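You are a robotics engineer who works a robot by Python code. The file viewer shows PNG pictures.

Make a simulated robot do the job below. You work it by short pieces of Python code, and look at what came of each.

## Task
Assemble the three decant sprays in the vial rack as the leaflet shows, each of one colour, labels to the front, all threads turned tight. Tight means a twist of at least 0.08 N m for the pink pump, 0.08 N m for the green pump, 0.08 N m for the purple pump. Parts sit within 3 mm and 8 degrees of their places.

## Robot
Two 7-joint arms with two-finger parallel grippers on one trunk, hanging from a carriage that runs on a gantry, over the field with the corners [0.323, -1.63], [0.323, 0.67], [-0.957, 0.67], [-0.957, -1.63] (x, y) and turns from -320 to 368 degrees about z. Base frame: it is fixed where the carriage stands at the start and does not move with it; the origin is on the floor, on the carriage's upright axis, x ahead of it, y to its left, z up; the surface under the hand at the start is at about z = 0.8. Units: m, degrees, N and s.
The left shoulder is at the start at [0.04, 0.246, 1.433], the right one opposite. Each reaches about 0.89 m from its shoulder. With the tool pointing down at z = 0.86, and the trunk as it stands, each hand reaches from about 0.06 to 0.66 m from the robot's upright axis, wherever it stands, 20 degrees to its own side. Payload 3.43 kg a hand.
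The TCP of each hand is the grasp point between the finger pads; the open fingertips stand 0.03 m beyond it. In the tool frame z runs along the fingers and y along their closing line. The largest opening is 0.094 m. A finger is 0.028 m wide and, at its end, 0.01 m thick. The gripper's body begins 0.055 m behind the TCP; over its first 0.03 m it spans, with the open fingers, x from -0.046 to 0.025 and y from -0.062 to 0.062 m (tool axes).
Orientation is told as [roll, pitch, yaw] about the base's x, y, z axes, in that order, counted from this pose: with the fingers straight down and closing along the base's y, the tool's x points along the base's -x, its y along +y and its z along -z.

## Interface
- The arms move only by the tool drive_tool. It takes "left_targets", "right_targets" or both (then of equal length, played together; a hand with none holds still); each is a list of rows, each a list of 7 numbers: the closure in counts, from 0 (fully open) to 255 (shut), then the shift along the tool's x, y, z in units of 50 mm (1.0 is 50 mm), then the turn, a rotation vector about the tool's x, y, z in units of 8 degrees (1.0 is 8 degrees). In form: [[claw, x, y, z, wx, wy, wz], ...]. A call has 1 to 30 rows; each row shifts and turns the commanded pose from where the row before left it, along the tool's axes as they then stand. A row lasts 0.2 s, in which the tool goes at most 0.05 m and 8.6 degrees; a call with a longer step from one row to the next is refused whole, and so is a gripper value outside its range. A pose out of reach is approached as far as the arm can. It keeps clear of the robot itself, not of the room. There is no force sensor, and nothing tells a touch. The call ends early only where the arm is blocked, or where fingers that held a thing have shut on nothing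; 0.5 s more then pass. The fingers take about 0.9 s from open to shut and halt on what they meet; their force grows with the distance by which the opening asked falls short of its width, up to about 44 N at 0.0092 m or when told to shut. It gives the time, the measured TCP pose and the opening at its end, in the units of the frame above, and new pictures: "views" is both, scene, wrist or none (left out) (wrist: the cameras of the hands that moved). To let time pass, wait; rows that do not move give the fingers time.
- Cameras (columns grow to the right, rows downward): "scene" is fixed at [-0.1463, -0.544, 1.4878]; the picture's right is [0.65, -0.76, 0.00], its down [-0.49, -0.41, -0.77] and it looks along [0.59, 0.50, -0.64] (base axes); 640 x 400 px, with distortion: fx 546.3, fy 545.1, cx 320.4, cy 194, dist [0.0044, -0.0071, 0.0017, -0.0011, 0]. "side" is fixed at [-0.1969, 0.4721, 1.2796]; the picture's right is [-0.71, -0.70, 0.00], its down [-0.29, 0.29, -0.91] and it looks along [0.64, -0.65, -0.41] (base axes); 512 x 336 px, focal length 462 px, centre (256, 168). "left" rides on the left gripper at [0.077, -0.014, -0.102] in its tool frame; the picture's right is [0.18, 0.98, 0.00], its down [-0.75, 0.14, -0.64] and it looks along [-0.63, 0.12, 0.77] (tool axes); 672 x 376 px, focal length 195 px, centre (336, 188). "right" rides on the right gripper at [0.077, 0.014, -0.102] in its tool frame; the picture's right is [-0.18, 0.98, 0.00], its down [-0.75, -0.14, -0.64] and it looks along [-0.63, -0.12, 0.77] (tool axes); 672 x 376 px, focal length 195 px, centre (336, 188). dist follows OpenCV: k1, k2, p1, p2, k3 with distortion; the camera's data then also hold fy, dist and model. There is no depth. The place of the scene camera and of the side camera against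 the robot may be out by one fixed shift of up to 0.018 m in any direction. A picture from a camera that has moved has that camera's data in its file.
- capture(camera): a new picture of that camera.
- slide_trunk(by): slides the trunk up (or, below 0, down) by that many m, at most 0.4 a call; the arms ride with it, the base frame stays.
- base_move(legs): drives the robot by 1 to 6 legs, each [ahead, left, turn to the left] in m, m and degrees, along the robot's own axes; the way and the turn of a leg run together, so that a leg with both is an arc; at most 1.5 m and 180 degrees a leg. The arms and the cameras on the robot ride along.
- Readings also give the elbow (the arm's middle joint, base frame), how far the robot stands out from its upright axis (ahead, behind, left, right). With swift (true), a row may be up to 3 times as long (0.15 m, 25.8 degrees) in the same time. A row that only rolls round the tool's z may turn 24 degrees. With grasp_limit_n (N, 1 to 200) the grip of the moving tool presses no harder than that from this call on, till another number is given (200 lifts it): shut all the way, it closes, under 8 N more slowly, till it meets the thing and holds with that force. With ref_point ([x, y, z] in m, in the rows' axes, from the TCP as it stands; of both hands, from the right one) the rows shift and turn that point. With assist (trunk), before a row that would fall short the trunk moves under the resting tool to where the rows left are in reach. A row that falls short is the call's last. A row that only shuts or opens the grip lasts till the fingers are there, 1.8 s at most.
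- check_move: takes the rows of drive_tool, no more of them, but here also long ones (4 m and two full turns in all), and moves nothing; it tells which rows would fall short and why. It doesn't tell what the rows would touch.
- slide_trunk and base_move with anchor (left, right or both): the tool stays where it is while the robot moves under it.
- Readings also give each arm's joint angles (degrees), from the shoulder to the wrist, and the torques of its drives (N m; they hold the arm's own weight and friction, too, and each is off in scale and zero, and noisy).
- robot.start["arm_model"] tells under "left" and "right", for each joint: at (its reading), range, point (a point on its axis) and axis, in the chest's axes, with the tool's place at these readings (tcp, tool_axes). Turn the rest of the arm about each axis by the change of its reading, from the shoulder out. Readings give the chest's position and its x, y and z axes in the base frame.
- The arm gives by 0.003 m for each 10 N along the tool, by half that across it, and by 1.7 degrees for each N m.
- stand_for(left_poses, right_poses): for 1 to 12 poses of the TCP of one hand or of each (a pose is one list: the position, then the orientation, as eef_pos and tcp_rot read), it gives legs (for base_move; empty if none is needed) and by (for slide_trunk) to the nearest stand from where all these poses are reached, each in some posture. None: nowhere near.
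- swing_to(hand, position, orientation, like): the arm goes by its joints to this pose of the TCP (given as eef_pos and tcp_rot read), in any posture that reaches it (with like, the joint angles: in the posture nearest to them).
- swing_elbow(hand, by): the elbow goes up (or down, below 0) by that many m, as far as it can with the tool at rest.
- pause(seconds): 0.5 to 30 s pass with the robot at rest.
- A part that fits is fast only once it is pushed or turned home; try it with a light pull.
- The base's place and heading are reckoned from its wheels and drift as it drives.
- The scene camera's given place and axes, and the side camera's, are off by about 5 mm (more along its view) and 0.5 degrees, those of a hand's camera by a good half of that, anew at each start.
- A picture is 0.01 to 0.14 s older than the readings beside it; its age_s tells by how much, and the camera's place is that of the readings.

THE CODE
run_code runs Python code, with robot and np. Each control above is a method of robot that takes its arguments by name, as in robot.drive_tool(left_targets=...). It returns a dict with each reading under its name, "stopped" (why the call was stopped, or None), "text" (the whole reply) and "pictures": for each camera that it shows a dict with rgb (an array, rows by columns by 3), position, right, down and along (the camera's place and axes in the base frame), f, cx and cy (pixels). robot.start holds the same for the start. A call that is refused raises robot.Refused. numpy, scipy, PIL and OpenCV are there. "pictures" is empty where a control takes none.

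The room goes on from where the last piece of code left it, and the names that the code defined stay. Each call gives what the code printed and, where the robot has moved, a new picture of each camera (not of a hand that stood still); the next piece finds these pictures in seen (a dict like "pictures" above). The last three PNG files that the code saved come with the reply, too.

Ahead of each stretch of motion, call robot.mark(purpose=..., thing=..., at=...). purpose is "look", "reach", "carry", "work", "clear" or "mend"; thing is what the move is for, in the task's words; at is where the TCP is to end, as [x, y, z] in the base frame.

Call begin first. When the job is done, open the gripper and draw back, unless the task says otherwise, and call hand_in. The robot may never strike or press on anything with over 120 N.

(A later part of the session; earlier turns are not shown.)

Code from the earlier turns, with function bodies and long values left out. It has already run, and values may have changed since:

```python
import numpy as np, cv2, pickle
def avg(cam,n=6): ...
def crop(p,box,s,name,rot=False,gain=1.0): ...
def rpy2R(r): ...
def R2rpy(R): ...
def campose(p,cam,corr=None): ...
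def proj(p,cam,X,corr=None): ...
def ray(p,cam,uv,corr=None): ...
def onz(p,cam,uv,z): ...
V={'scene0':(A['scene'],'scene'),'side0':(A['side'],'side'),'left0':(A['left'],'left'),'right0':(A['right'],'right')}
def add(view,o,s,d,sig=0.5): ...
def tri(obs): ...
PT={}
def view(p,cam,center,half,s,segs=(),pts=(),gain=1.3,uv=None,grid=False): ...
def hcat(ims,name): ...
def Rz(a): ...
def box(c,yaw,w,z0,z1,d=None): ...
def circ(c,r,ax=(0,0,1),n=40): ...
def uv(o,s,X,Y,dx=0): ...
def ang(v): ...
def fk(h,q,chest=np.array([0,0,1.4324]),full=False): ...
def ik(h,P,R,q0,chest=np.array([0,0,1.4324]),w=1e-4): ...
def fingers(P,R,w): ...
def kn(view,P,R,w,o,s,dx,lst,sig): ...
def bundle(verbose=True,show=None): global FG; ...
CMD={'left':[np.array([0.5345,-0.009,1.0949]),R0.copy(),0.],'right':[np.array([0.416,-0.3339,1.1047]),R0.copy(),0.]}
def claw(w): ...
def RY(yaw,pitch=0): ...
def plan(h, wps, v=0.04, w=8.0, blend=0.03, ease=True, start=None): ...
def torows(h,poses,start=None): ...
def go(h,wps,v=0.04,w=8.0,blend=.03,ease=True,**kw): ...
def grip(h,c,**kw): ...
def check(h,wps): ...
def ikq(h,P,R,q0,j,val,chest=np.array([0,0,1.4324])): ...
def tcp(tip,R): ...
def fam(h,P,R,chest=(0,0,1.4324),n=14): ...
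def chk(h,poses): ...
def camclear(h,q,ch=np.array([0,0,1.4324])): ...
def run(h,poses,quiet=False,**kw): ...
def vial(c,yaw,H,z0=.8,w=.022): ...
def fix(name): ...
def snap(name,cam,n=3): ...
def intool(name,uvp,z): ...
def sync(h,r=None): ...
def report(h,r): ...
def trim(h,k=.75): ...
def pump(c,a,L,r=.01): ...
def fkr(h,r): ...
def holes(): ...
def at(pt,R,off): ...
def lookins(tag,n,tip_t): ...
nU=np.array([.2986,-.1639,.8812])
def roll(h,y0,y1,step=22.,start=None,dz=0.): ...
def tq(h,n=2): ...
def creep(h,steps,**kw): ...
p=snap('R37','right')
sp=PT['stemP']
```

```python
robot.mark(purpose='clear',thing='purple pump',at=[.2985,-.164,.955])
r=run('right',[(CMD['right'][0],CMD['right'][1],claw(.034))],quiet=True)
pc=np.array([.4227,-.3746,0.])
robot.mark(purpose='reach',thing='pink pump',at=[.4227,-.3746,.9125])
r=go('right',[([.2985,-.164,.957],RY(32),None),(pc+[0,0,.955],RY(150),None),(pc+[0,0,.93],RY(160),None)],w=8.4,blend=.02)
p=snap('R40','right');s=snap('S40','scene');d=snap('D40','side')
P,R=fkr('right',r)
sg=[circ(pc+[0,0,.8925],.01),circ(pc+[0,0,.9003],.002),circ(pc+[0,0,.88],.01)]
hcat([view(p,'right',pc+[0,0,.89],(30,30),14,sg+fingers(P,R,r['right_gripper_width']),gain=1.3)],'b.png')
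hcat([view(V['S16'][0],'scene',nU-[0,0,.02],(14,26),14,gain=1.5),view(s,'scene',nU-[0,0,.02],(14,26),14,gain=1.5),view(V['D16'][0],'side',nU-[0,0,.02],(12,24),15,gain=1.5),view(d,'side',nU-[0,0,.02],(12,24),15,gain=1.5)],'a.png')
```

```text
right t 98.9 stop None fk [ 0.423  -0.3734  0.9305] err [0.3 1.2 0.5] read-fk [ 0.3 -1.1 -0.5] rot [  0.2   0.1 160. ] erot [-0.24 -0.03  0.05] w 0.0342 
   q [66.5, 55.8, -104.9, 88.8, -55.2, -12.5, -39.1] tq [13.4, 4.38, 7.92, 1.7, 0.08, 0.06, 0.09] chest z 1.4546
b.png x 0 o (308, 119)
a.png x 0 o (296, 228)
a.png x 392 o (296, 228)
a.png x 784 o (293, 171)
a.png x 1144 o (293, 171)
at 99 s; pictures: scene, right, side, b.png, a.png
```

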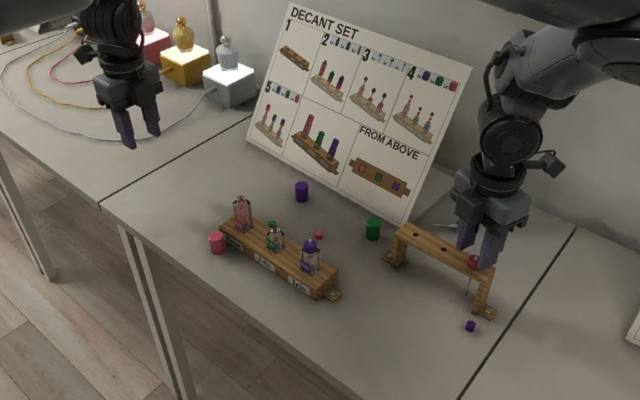

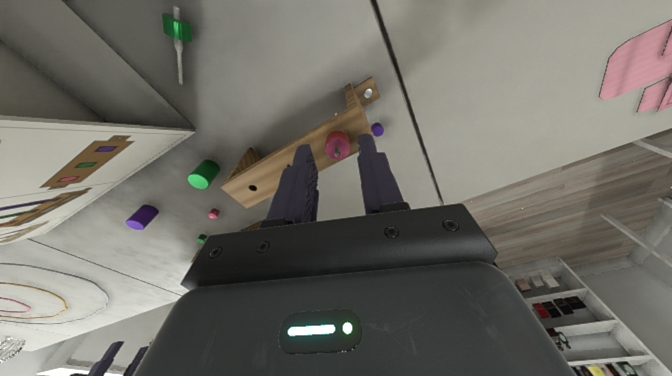

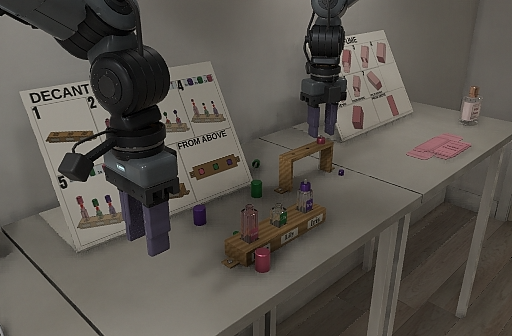

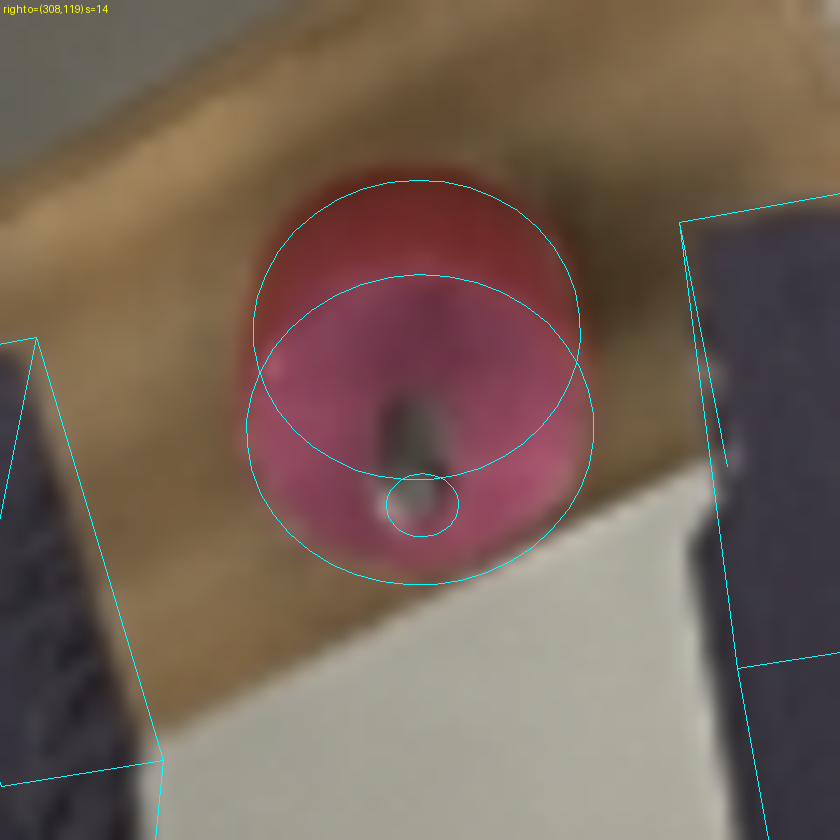

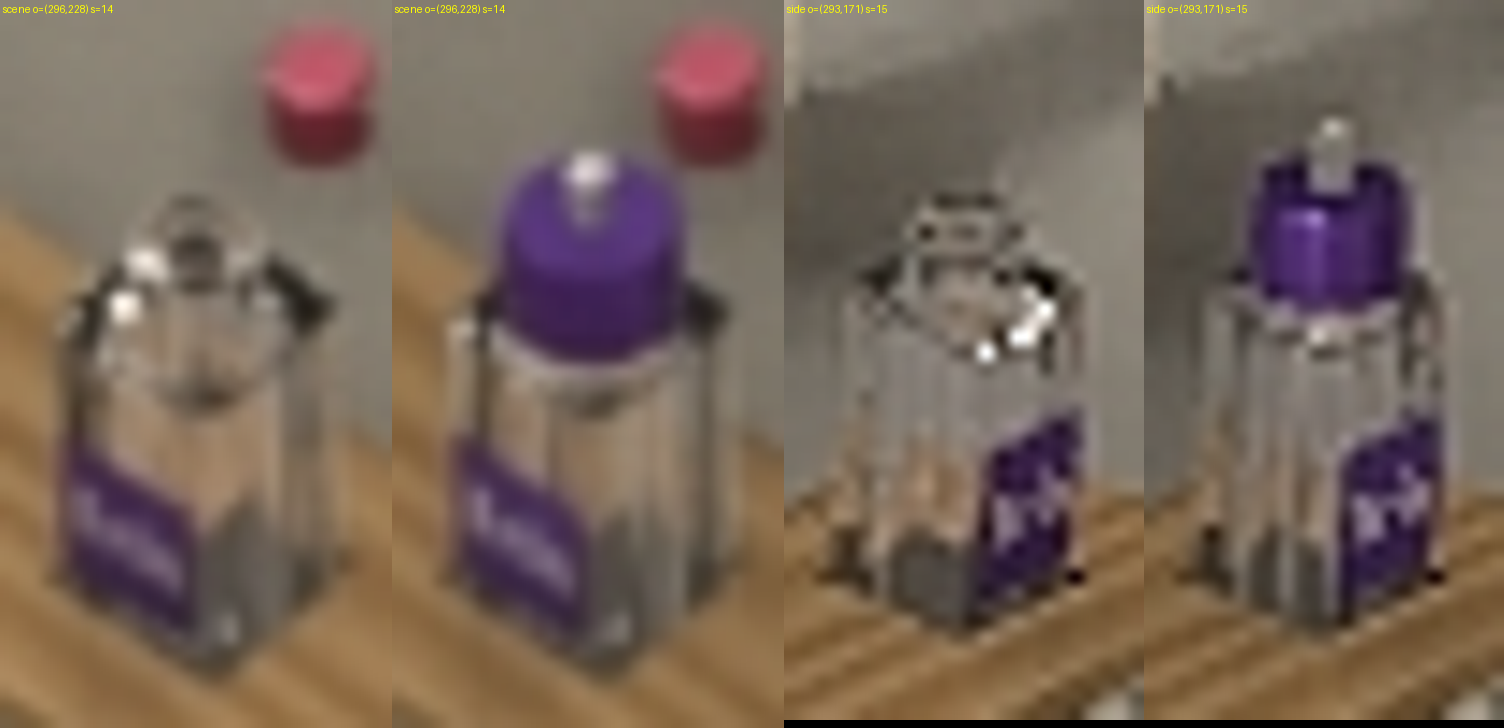

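```python
trim('right',.5)
g=np.array([.4233,-.3746,.9122])
ps=plan('right',[(g,RY(160),claw(.028))],v=.012)
r=run('right',ps+[(g,RY(160),255)],grasp_limit_n=12)
assert .018<r['right_gripper_width']<.022
zg=fkr('right',r)[0][2];tipP_t=np.array([0,0,zg-.8104]);print(tipP_t)
p0=snap('R41','right')
nP=np.array([.2986,-.0148,.8937])
robot.mark(purpose='carry',thing='pink pump',at=[.2986,-.0148,.92])
ps=plan('right',[(g+[0,0,.082],None,None)],v=.022)
ps+=plan('right',[(g+[-.005,.015,.102],RY(166),None),(nP+[0,0,tipP_t[2]+.02],RY(295),None),(nP+[0,0,tipP_t[2]+.005],RY(300),None)],w=8.4,blend=.012,start=ps[-1])
chk('right',ps)
r=run('right',ps)
p,s,d=lookins('42',nP,tipP_t)
hcat([view(p0,'right',None,(25,35),14,uv=(335,145),gain=1.5),view(p,'right',None,(25,35),14,uv=(335,145),gain=1.5)],'c.png')
```

```text
right t 100.8 stop None fk [ 0.4233 -0.3749  0.9117] err [ 0.  -0.3 -0.5] read-fk [-0.1  0.4  0.3] rot [ -0.5  -0.2 160.1] erot [ 0.51 -0.    0.11] w 0.0192 
   q [64.5, 54.5, -105.2, 85.6, -52.5, -11.4, -41.0] tq [13.84, 4.17, 7.49, 1.54, 0.06, 0.14, 0.02] chest z 1.4546
[0.     0.     0.1013]
23 every row is in reach
right t 105.9 stop None fk [ 0.2992 -0.0152  1.0009] err [ 0.6 -0.4  0.9] read-fk [ 0.5 -0.3  0.9] rot [ -0.1  -0.  -60.3] erot [-0.08  0.09 -0.32] w 0.0192 
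   q [78.7, 8.7, -115.0, 108.8, -68.0, -18.9, -110.8] tq [15.0, -1.35, 8.26, 3.02, 0.14, 0.08, 0.07] chest z 1.4549
tip [ 0.299  -0.0154  0.8996] neck [ 0.2986 -0.0148  0.8937]
a.png x 0 o (318, 94)
a.png x 576 o (229, 180)
a.png x 1080 o (238, 188)
b.png x 0 o (318, 94)
b.png x 576 o (229, 180)
b.png x 1080 o (238, 188)
c.png x 0 o (310, 110)
c.png x 700 o (310, 110)
at 106 s; pictures: scene, right, side, a.png, b.png, c.png
```

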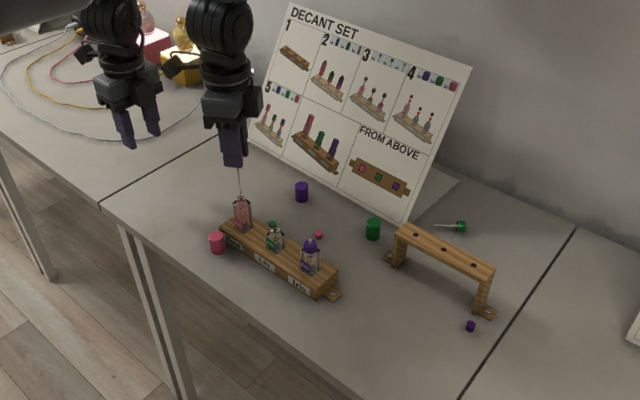

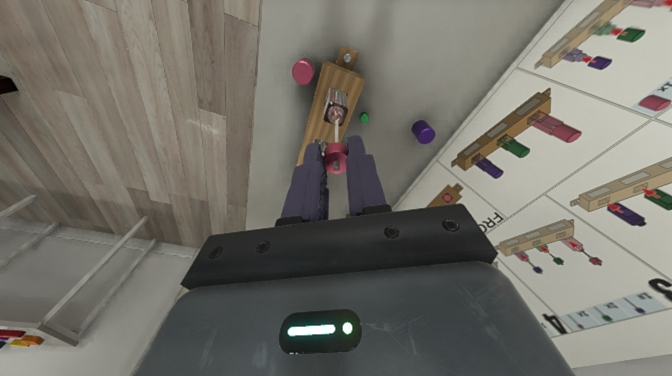

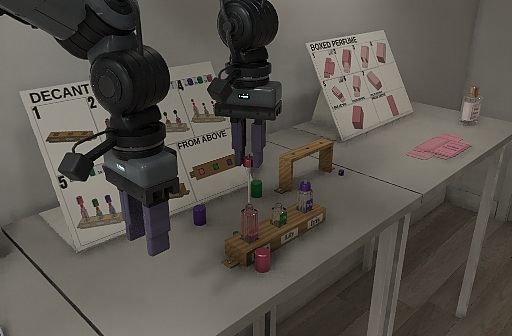

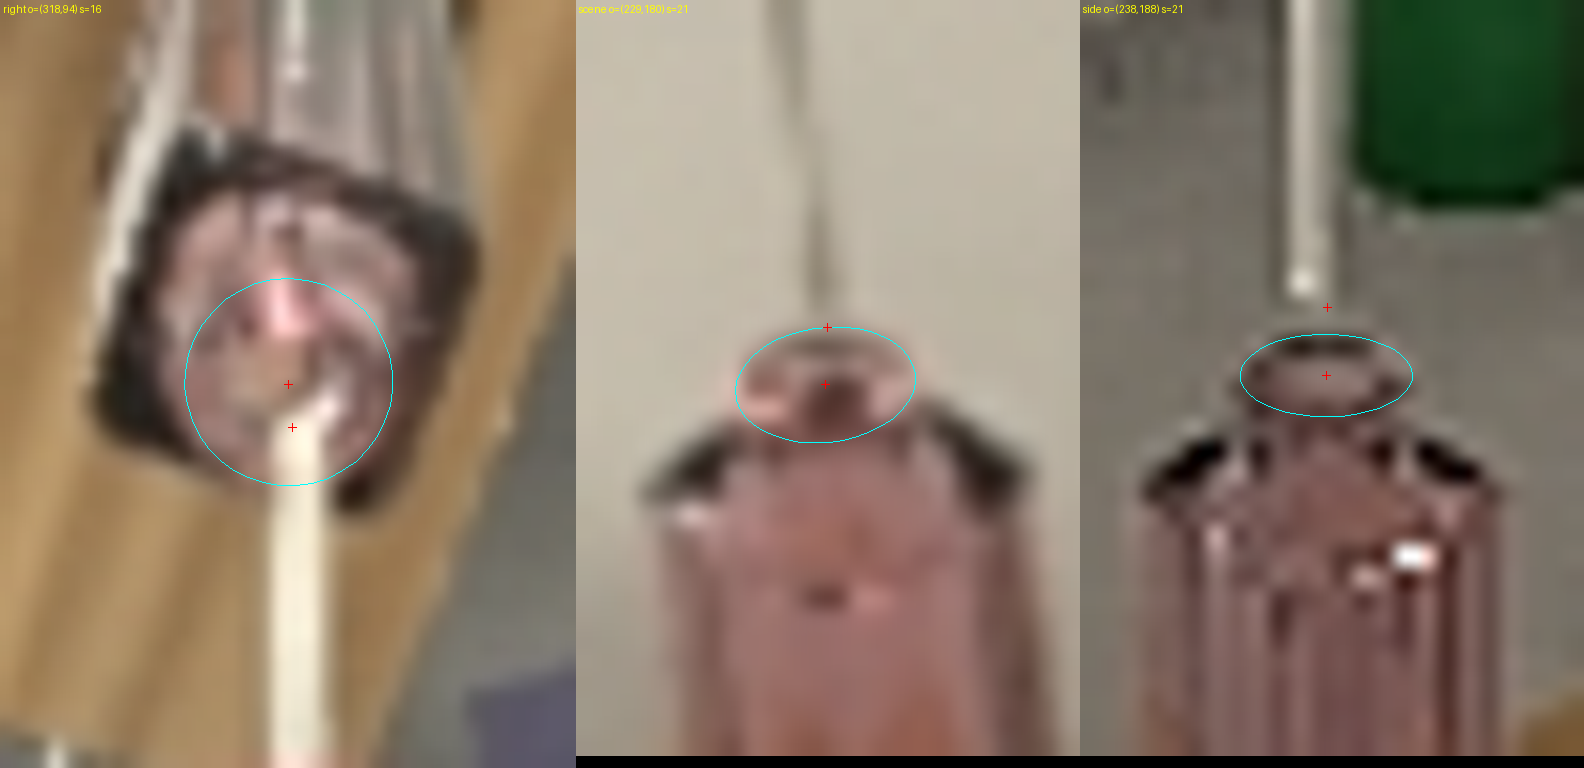

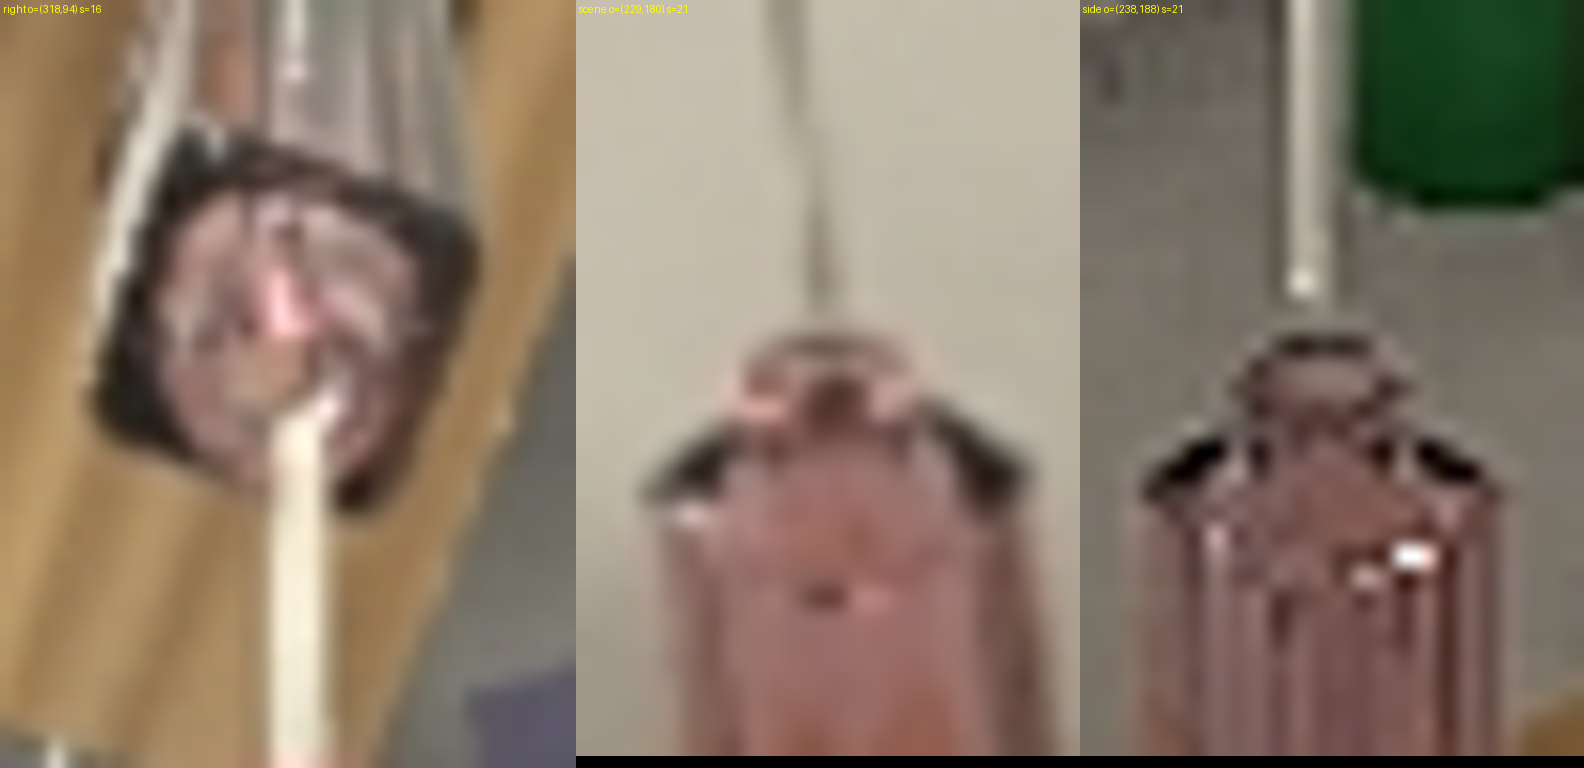

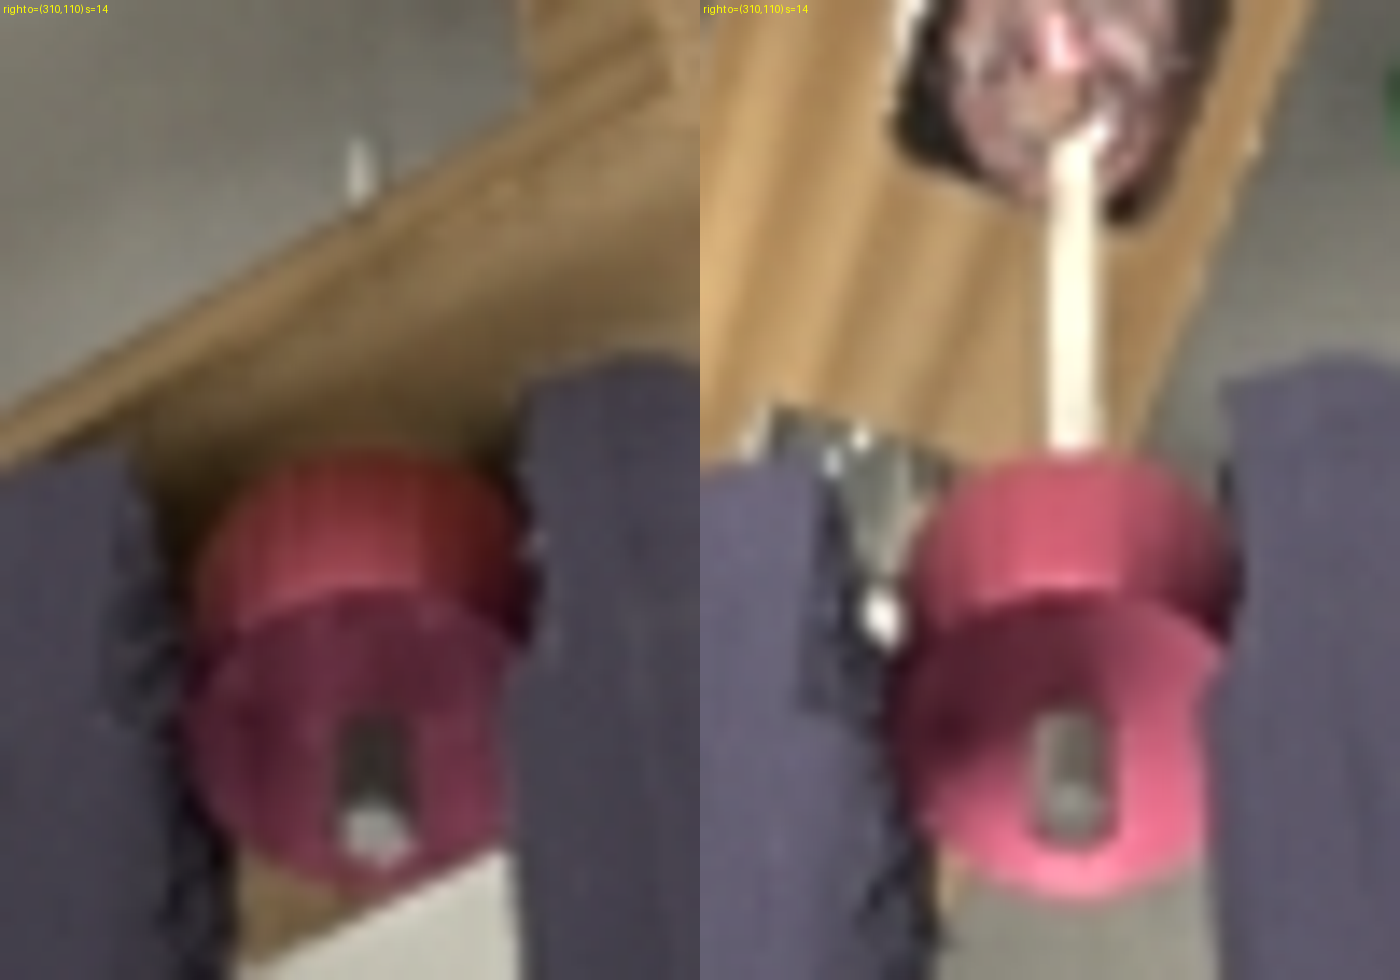

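```python
trim('right',.5)
cP=np.array([.2986,-.0152,0.])
r=go('right',[(cP+[0,0,.988],RY(300),None),(cP+[0,0,.9203],RY(300),None)],v=.011,blend=.003)
p=snap('R43','right');d=snap('D43','side')
hcat([view(p,'right',None,(25,35),13,uv=(335,145),gain=1.5),view(d,'side',nP,(12,22),20,gain=1.5),view(V['D24'][0],'side',nU,(12,22),20,gain=1.5)],'c.png')
```

```text
right t 108.1 stop None fk [ 0.2985 -0.0147  0.9209] err [-0.1  0.5  0.6] read-fk [-0.2 -0.2  1.4] rot [ -0.1   0.1 -59.8] erot [-0.01  0.14  0.16] w 0.0192 
   q [70.8, 6.6, -120.8, 97.3, -59.3, -22.8, -120.5] tq [14.01, -1.67, 7.15, 2.85, 0.19, 0.04, -0.05] chest z 1.4549
c.png x 0 o (310, 110)
c.png x 650 o (238, 184)
c.png x 1130 o (293, 164)
at 108 s; pictures: scene, right, side, c.png
```

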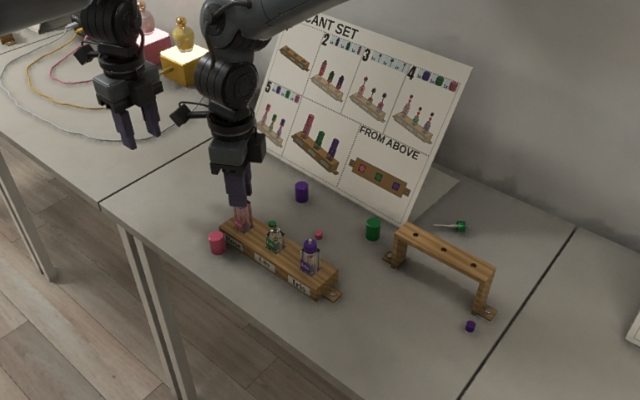

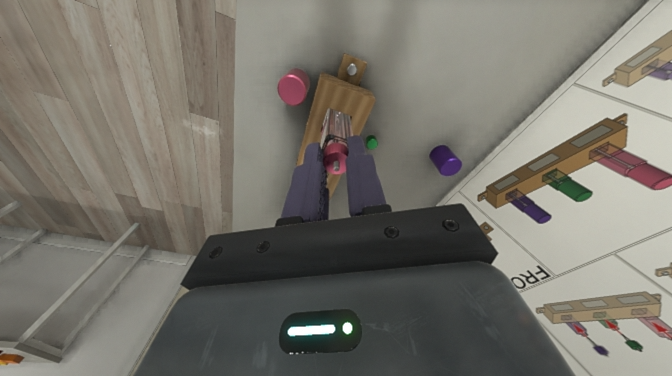

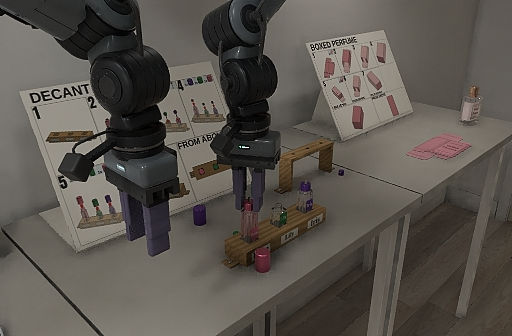

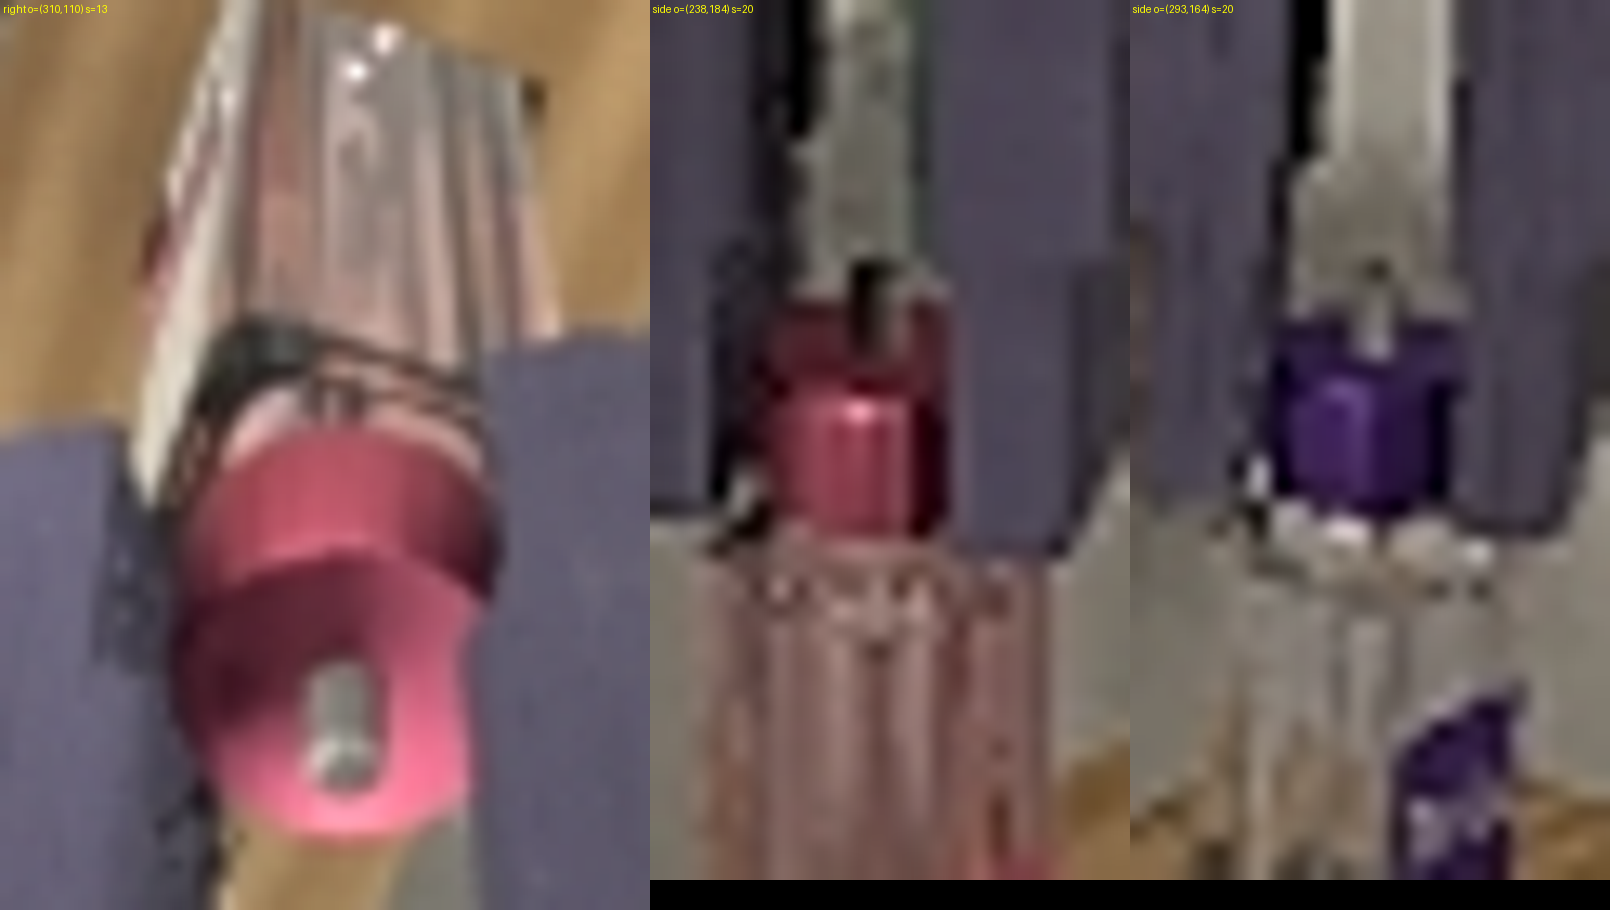

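```python
def stroke(h,y0,y1,dz,start=None,step=22.):
    p,R,c=start or CMD[h];ym=(y0+y1)/2
    ps=[(p-[0,0,dz/2],RY(y0-8),c)];ps+=[(ps[0][0],RY(y),c) for y in np.linspace(y0-8,ym+4,int(np.ceil((y0-ym-12)/step))+1)[1:]]
    ps+=[(p-[0,0,dz],RY(ym-4),c)];n=int(np.ceil((ym-y1-12)/step));ps+=[(p-[0,0,dz],RY(y),c) for y in list(np.linspace(ym-4,y1+8,n+1)[1:])+[y1]]
    return ps
robot.mark(purpose='work',thing='pink pump',at=[.2986,-.015,.917])
r=run('right',stroke('right',300,10,.0022))
p=snap('R44','right');d=snap('D44','side')
hcat([view(V['R43'][0],'right',None,(20,35),13,uv=(336,145),gain=1.5),view(p,'right',None,(20,35),13,uv=(336,145),gain=1.5),view(V['R26'][0],'right',None,(20,35),13,uv=(336,145),gain=1.5)],'c.png')
```

```text
right t 111.9 stop None fk [ 0.2991 -0.0149  0.9206] err [0.5 0.3 2.5] read-fk [-1.  -1.8 -2. ] rot [ 0.2 -0.3  9.7] erot [ 0.27 -0.3  -0.35] w 0.0193 
   q [53.7, 13.8, -98.6, 94.7, -74.3, -36.7, 158.7] tq [12.83, -2.65, 7.1, 4.57, 0.11, 0.15, 0.06] chest z 1.4538
c.png x 0 o (316, 110)
c.png x 520 o (316, 110)
c.png x 1040 o (316, 110)
at 112 s; pictures: scene, right, side, c.png
```

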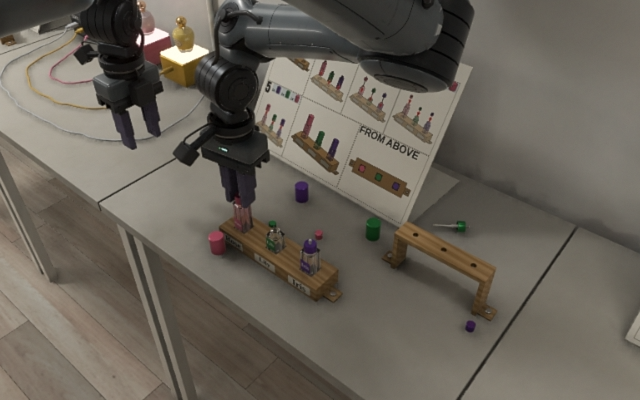

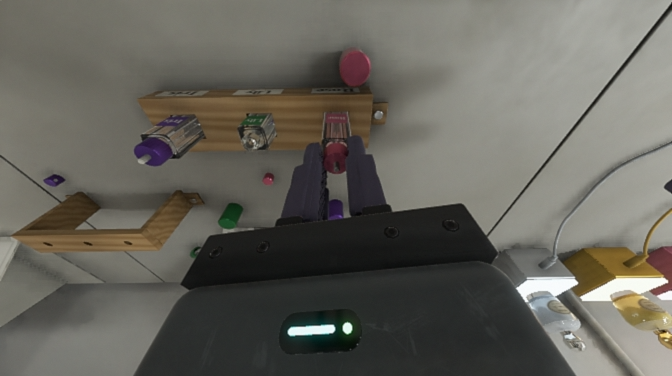

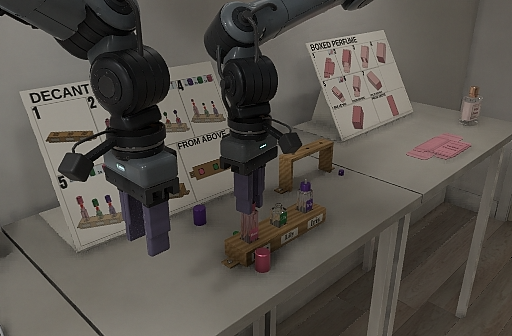

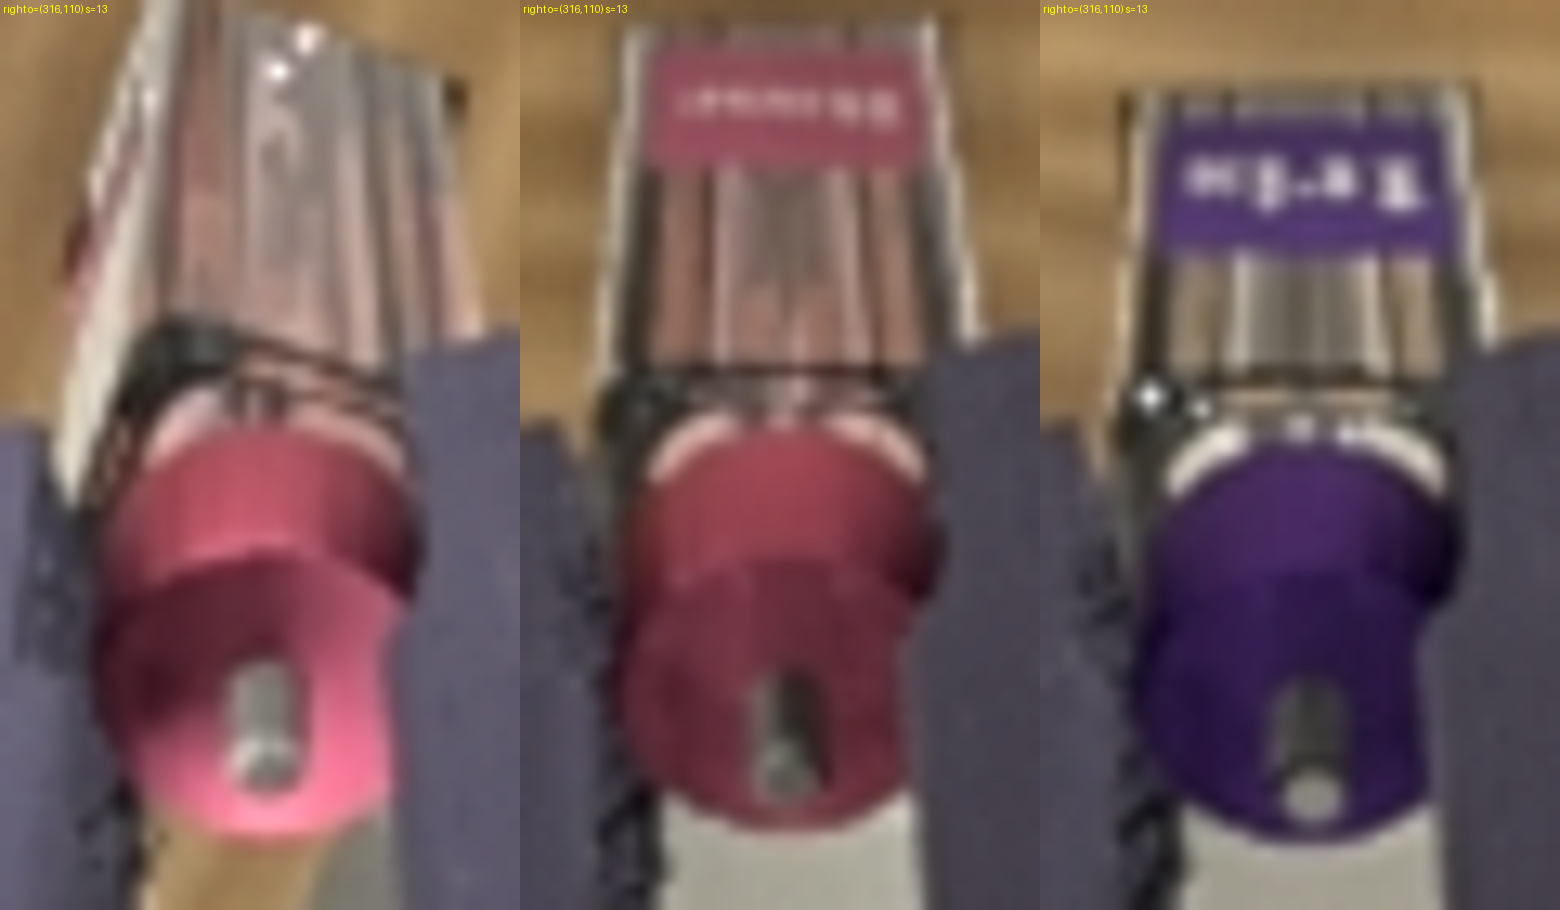

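```python
def regrip(h,g,y0,y1):
    ps=[(CMD[h][0],RY(y0),claw(.029)),(np.array(g),RY(y0+8),claw(.029))];ps+=roll(h,y0+8,y1,start=ps[-1]);return ps+[(np.array(g),RY(y1),255)]
r=run('right',regrip('right',cP+[0,0,.9185],10,300),grasp_limit_n=12)
p=snap('R45','right');d=snap('D45','side')
hcat([view(V['R43'][0],'right',None,(20,35),13,uv=(336,145),gain=1.5),view(p,'right',None,(20,35),13,uv=(336,145),gain=1.5)],'c.png')
hcat([view(V['D43'][0],'side',nP,(12,22),20,gain=1.5),view(d,'side',nP,(12,22),20,gain=1.5)],'a.png')
```

```text
right t 117.3 stop None fk [ 0.2984 -0.015   0.9194] err [-0.2  0.2  0.9] read-fk [-0.3 -1.6 -1.2] rot [ -0.    0.  -59.9] erot [0.02 0.06 0.08] w 0.0197 
   q [76.0, 2.7, -128.1, 98.1, -53.1, -18.9, -116.2] tq [14.78, -2.4, 7.48, 2.79, 0.03, 0.13, 0.03] chest z 1.4543
c.png x 0 o (316, 110)
c.png x 520 o (316, 110)
a.png x 0 o (238, 184)
a.png x 480 o (238, 184)
at 117 s; pictures: scene, right, side, c.png, a.png
```

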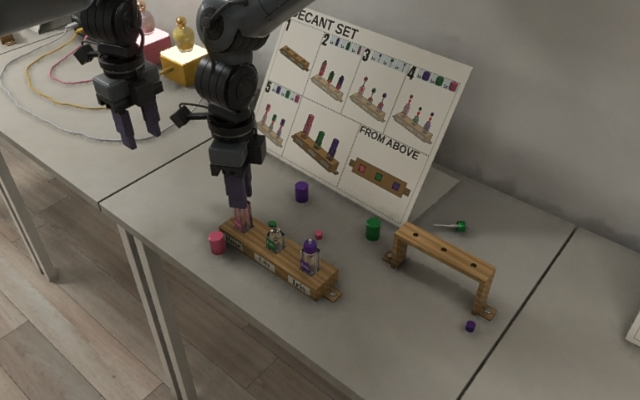

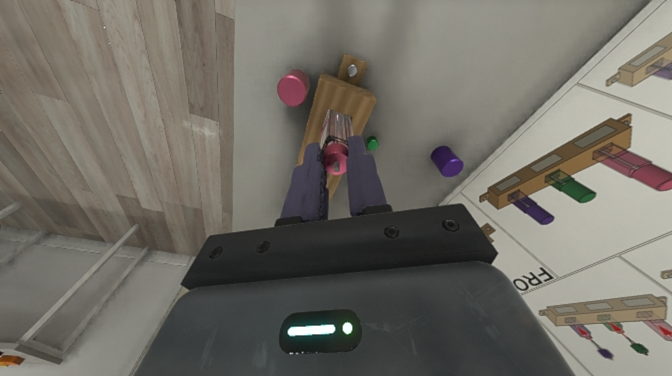

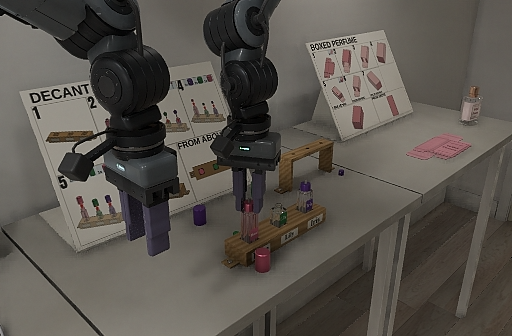

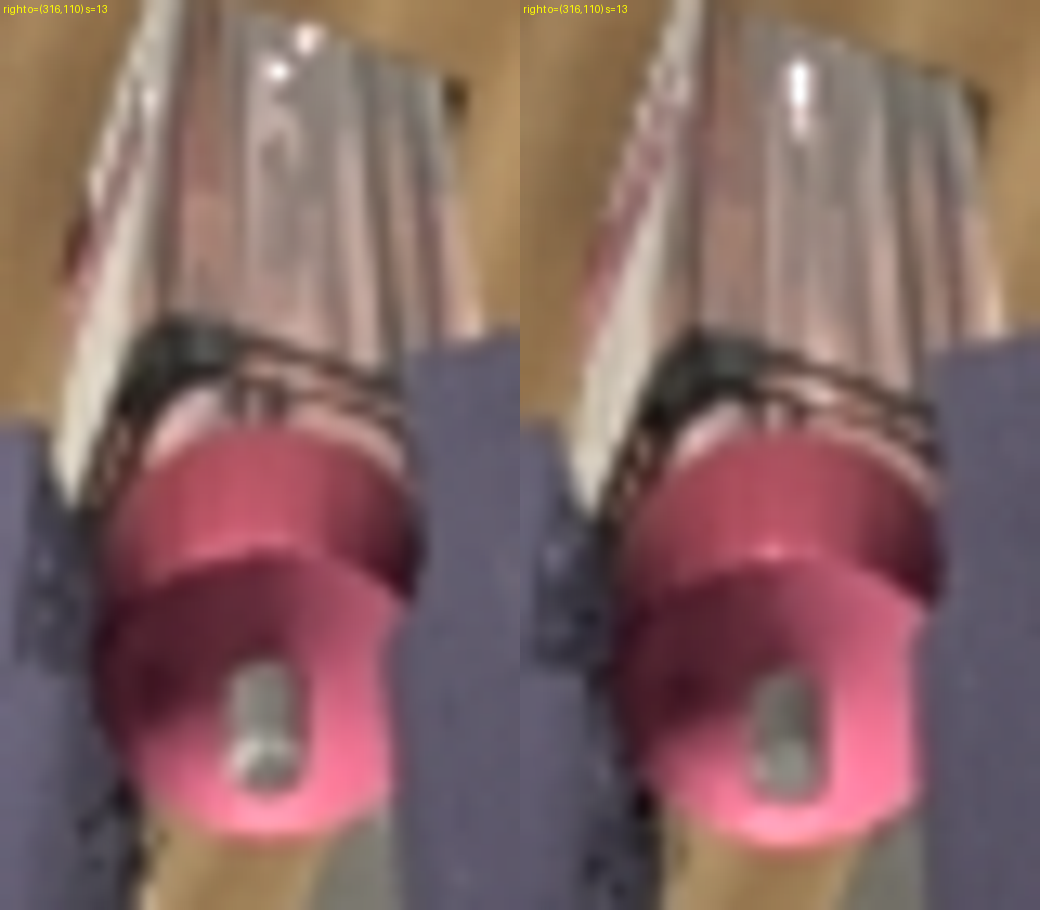

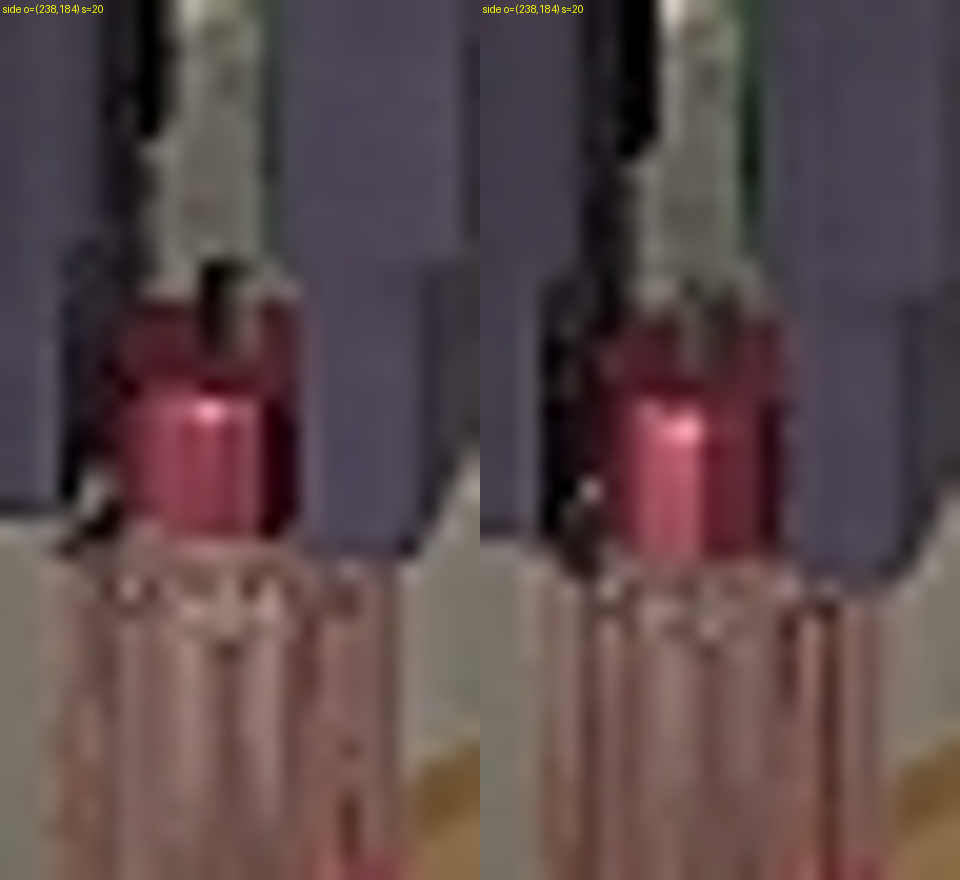

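```python
r=run('right',stroke('right',300,10,.0018))
p1=snap('R46','right')
if r['right_joint torques'][6]<.09:
    r=run('right',regrip('right',cP+[0,0,.9178],10,200),grasp_limit_n=20)
    p2=snap('R47','right')
    r=run('right',stroke('right',200,70,.0009,step=18))
    p3=snap('R48','right')
    hcat([view(q,'right',None,(20,35),13,uv=(336,145),gain=1.5) for q in(p1,p2,p3)],'c.png')
```

```text
right t 121.1 stop None fk [ 0.2987 -0.0151  0.9182] err [0.1 0.1 1.5] read-fk [-0.1 -0.7 -1.1] rot [ 0.  -0.2  9.8] erot [ 0.08 -0.2  -0.16] w 0.0197 
   q [52.2, 13.9, -97.0, 94.0, -75.2, -37.8, 157.5] tq [12.83, -2.37, 7.64, 5.3, -0.12, 0.08, 0.07] chest z 1.454
right t 125.3 stop None fk [ 0.2984 -0.0144  0.9185] err [-0.2  0.8  0.7] read-fk [ 0.7 -1.5 -0.1] rot [  -0.2    0.1 -159.6] erot [ 0.25 -0.    0.43] w 0.0194 
   q [75.7, 2.9, -127.9, 98.0, -53.0, -19.2, -16.9] tq [14.45, -2.16, 7.21, 2.82, 0.05, 0.13, -0.06] chest z 1.4545
right t 127.5 stop None fk [ 0.2985 -0.0154  0.9186] err [-0.1 -0.2  1.7] read-fk [-0.7  0.1 -0.4] rot [-0.2 -0.4 70.2] erot [ 0.27 -0.36  0.16] w 0.0193 
   q [57.4, 12.9, -103.8, 95.2, -70.8, -33.8, 100.2] tq [12.98, -2.55, 7.75, 4.7, 0.04, 0.1, 0.11] chest z 1.4543
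c.png x 0 o (316, 110)
c.png x 520 o (316, 110)
c.png x 1040 o (316, 110)
at 128 s; pictures: scene, right, side, c.png
```

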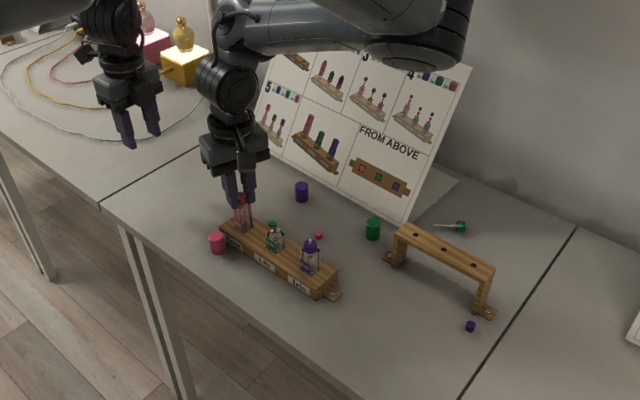

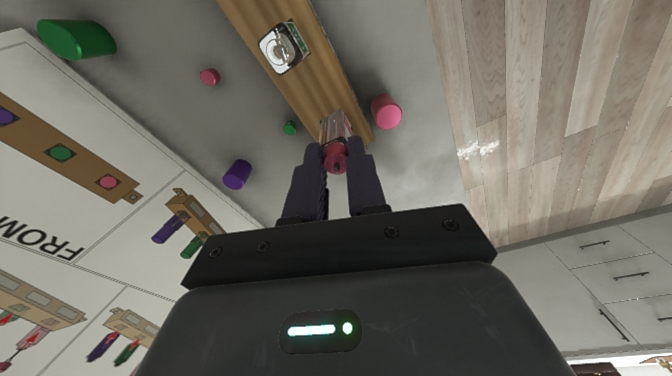

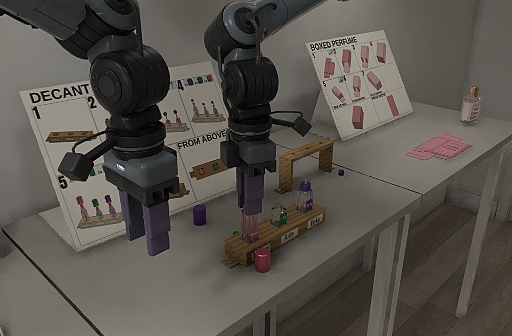

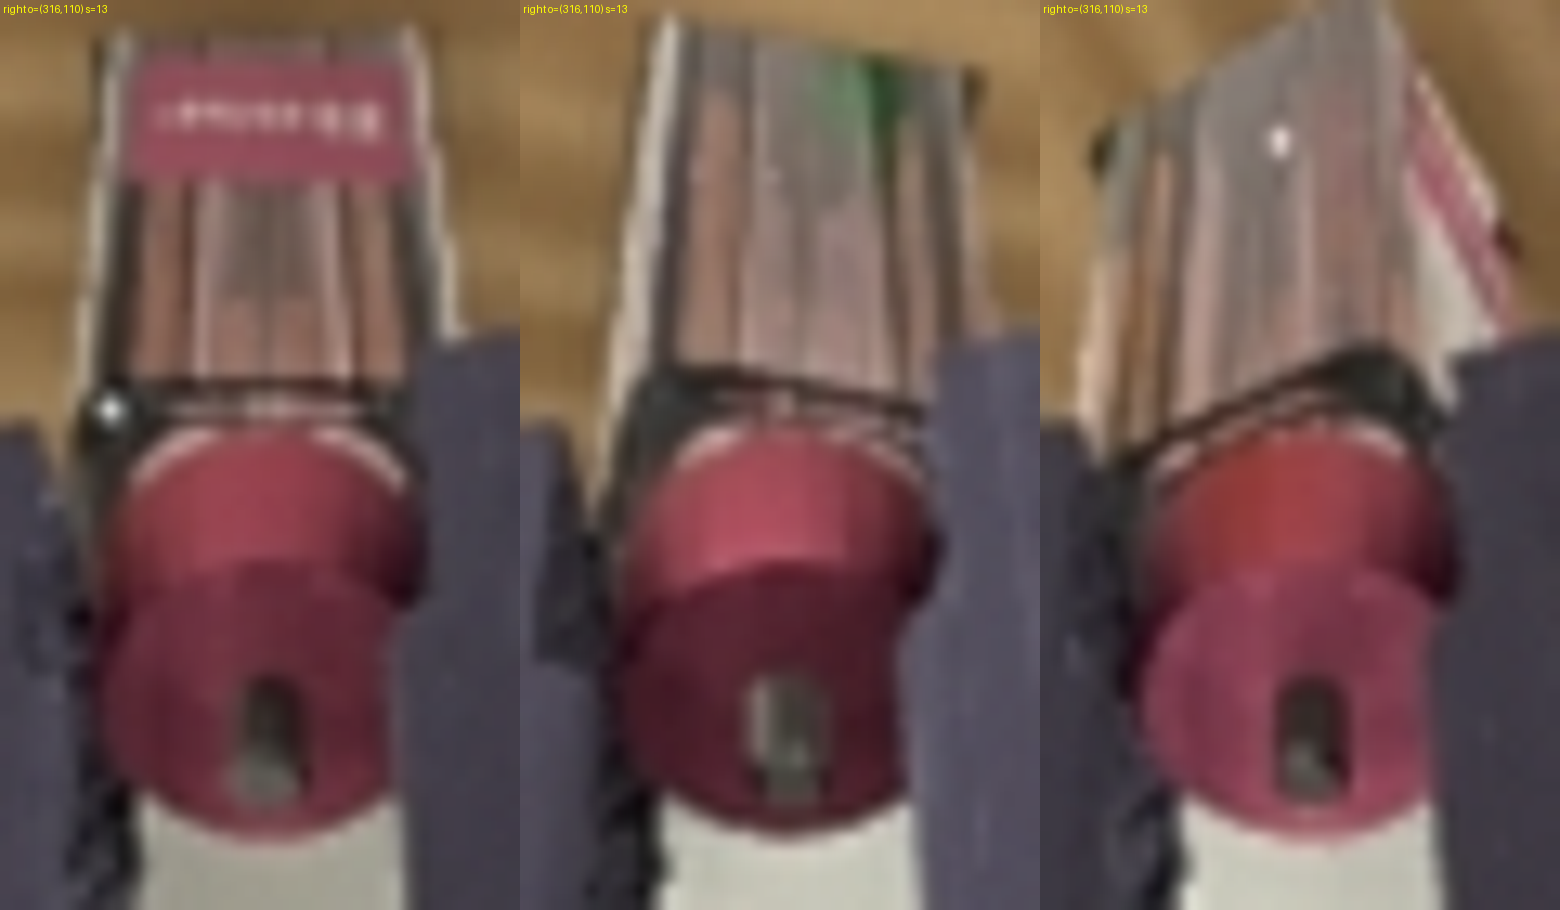

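```python
r=creep('right',[8,8,6,4,4])
print(tq('right',1))
p4=snap('R49','right')
hcat([view(q,'right',None,(20,35),13,uv=(336,145),gain=1.5) for q in(p3,p4)],'c.png')
```

```text
right t 128.9 stop None fk [ 0.2984 -0.0156  0.9172] err [-0.2 -0.4  0.3] read-fk [-1.2  0.2  0.5] rot [ 0.  -0.2 40.2] erot [ 0.16 -0.12  0.19] w 0.0195 
   q [55.9, 13.2, -102.0, 94.6, -71.9, -34.7, 129.1] tq [13.06, -3.21, 7.93, 4.55, -0.11, 0.11, 0.06] chest z 1.4559
tq7 [0.08]
[12.9  -3.55  7.95  4.97  0.03  0.08  0.08]
c.png x 0 o (316, 110)
c.png x 520 o (316, 110)
at 129 s; pictures: scene, right, side, c.png
```

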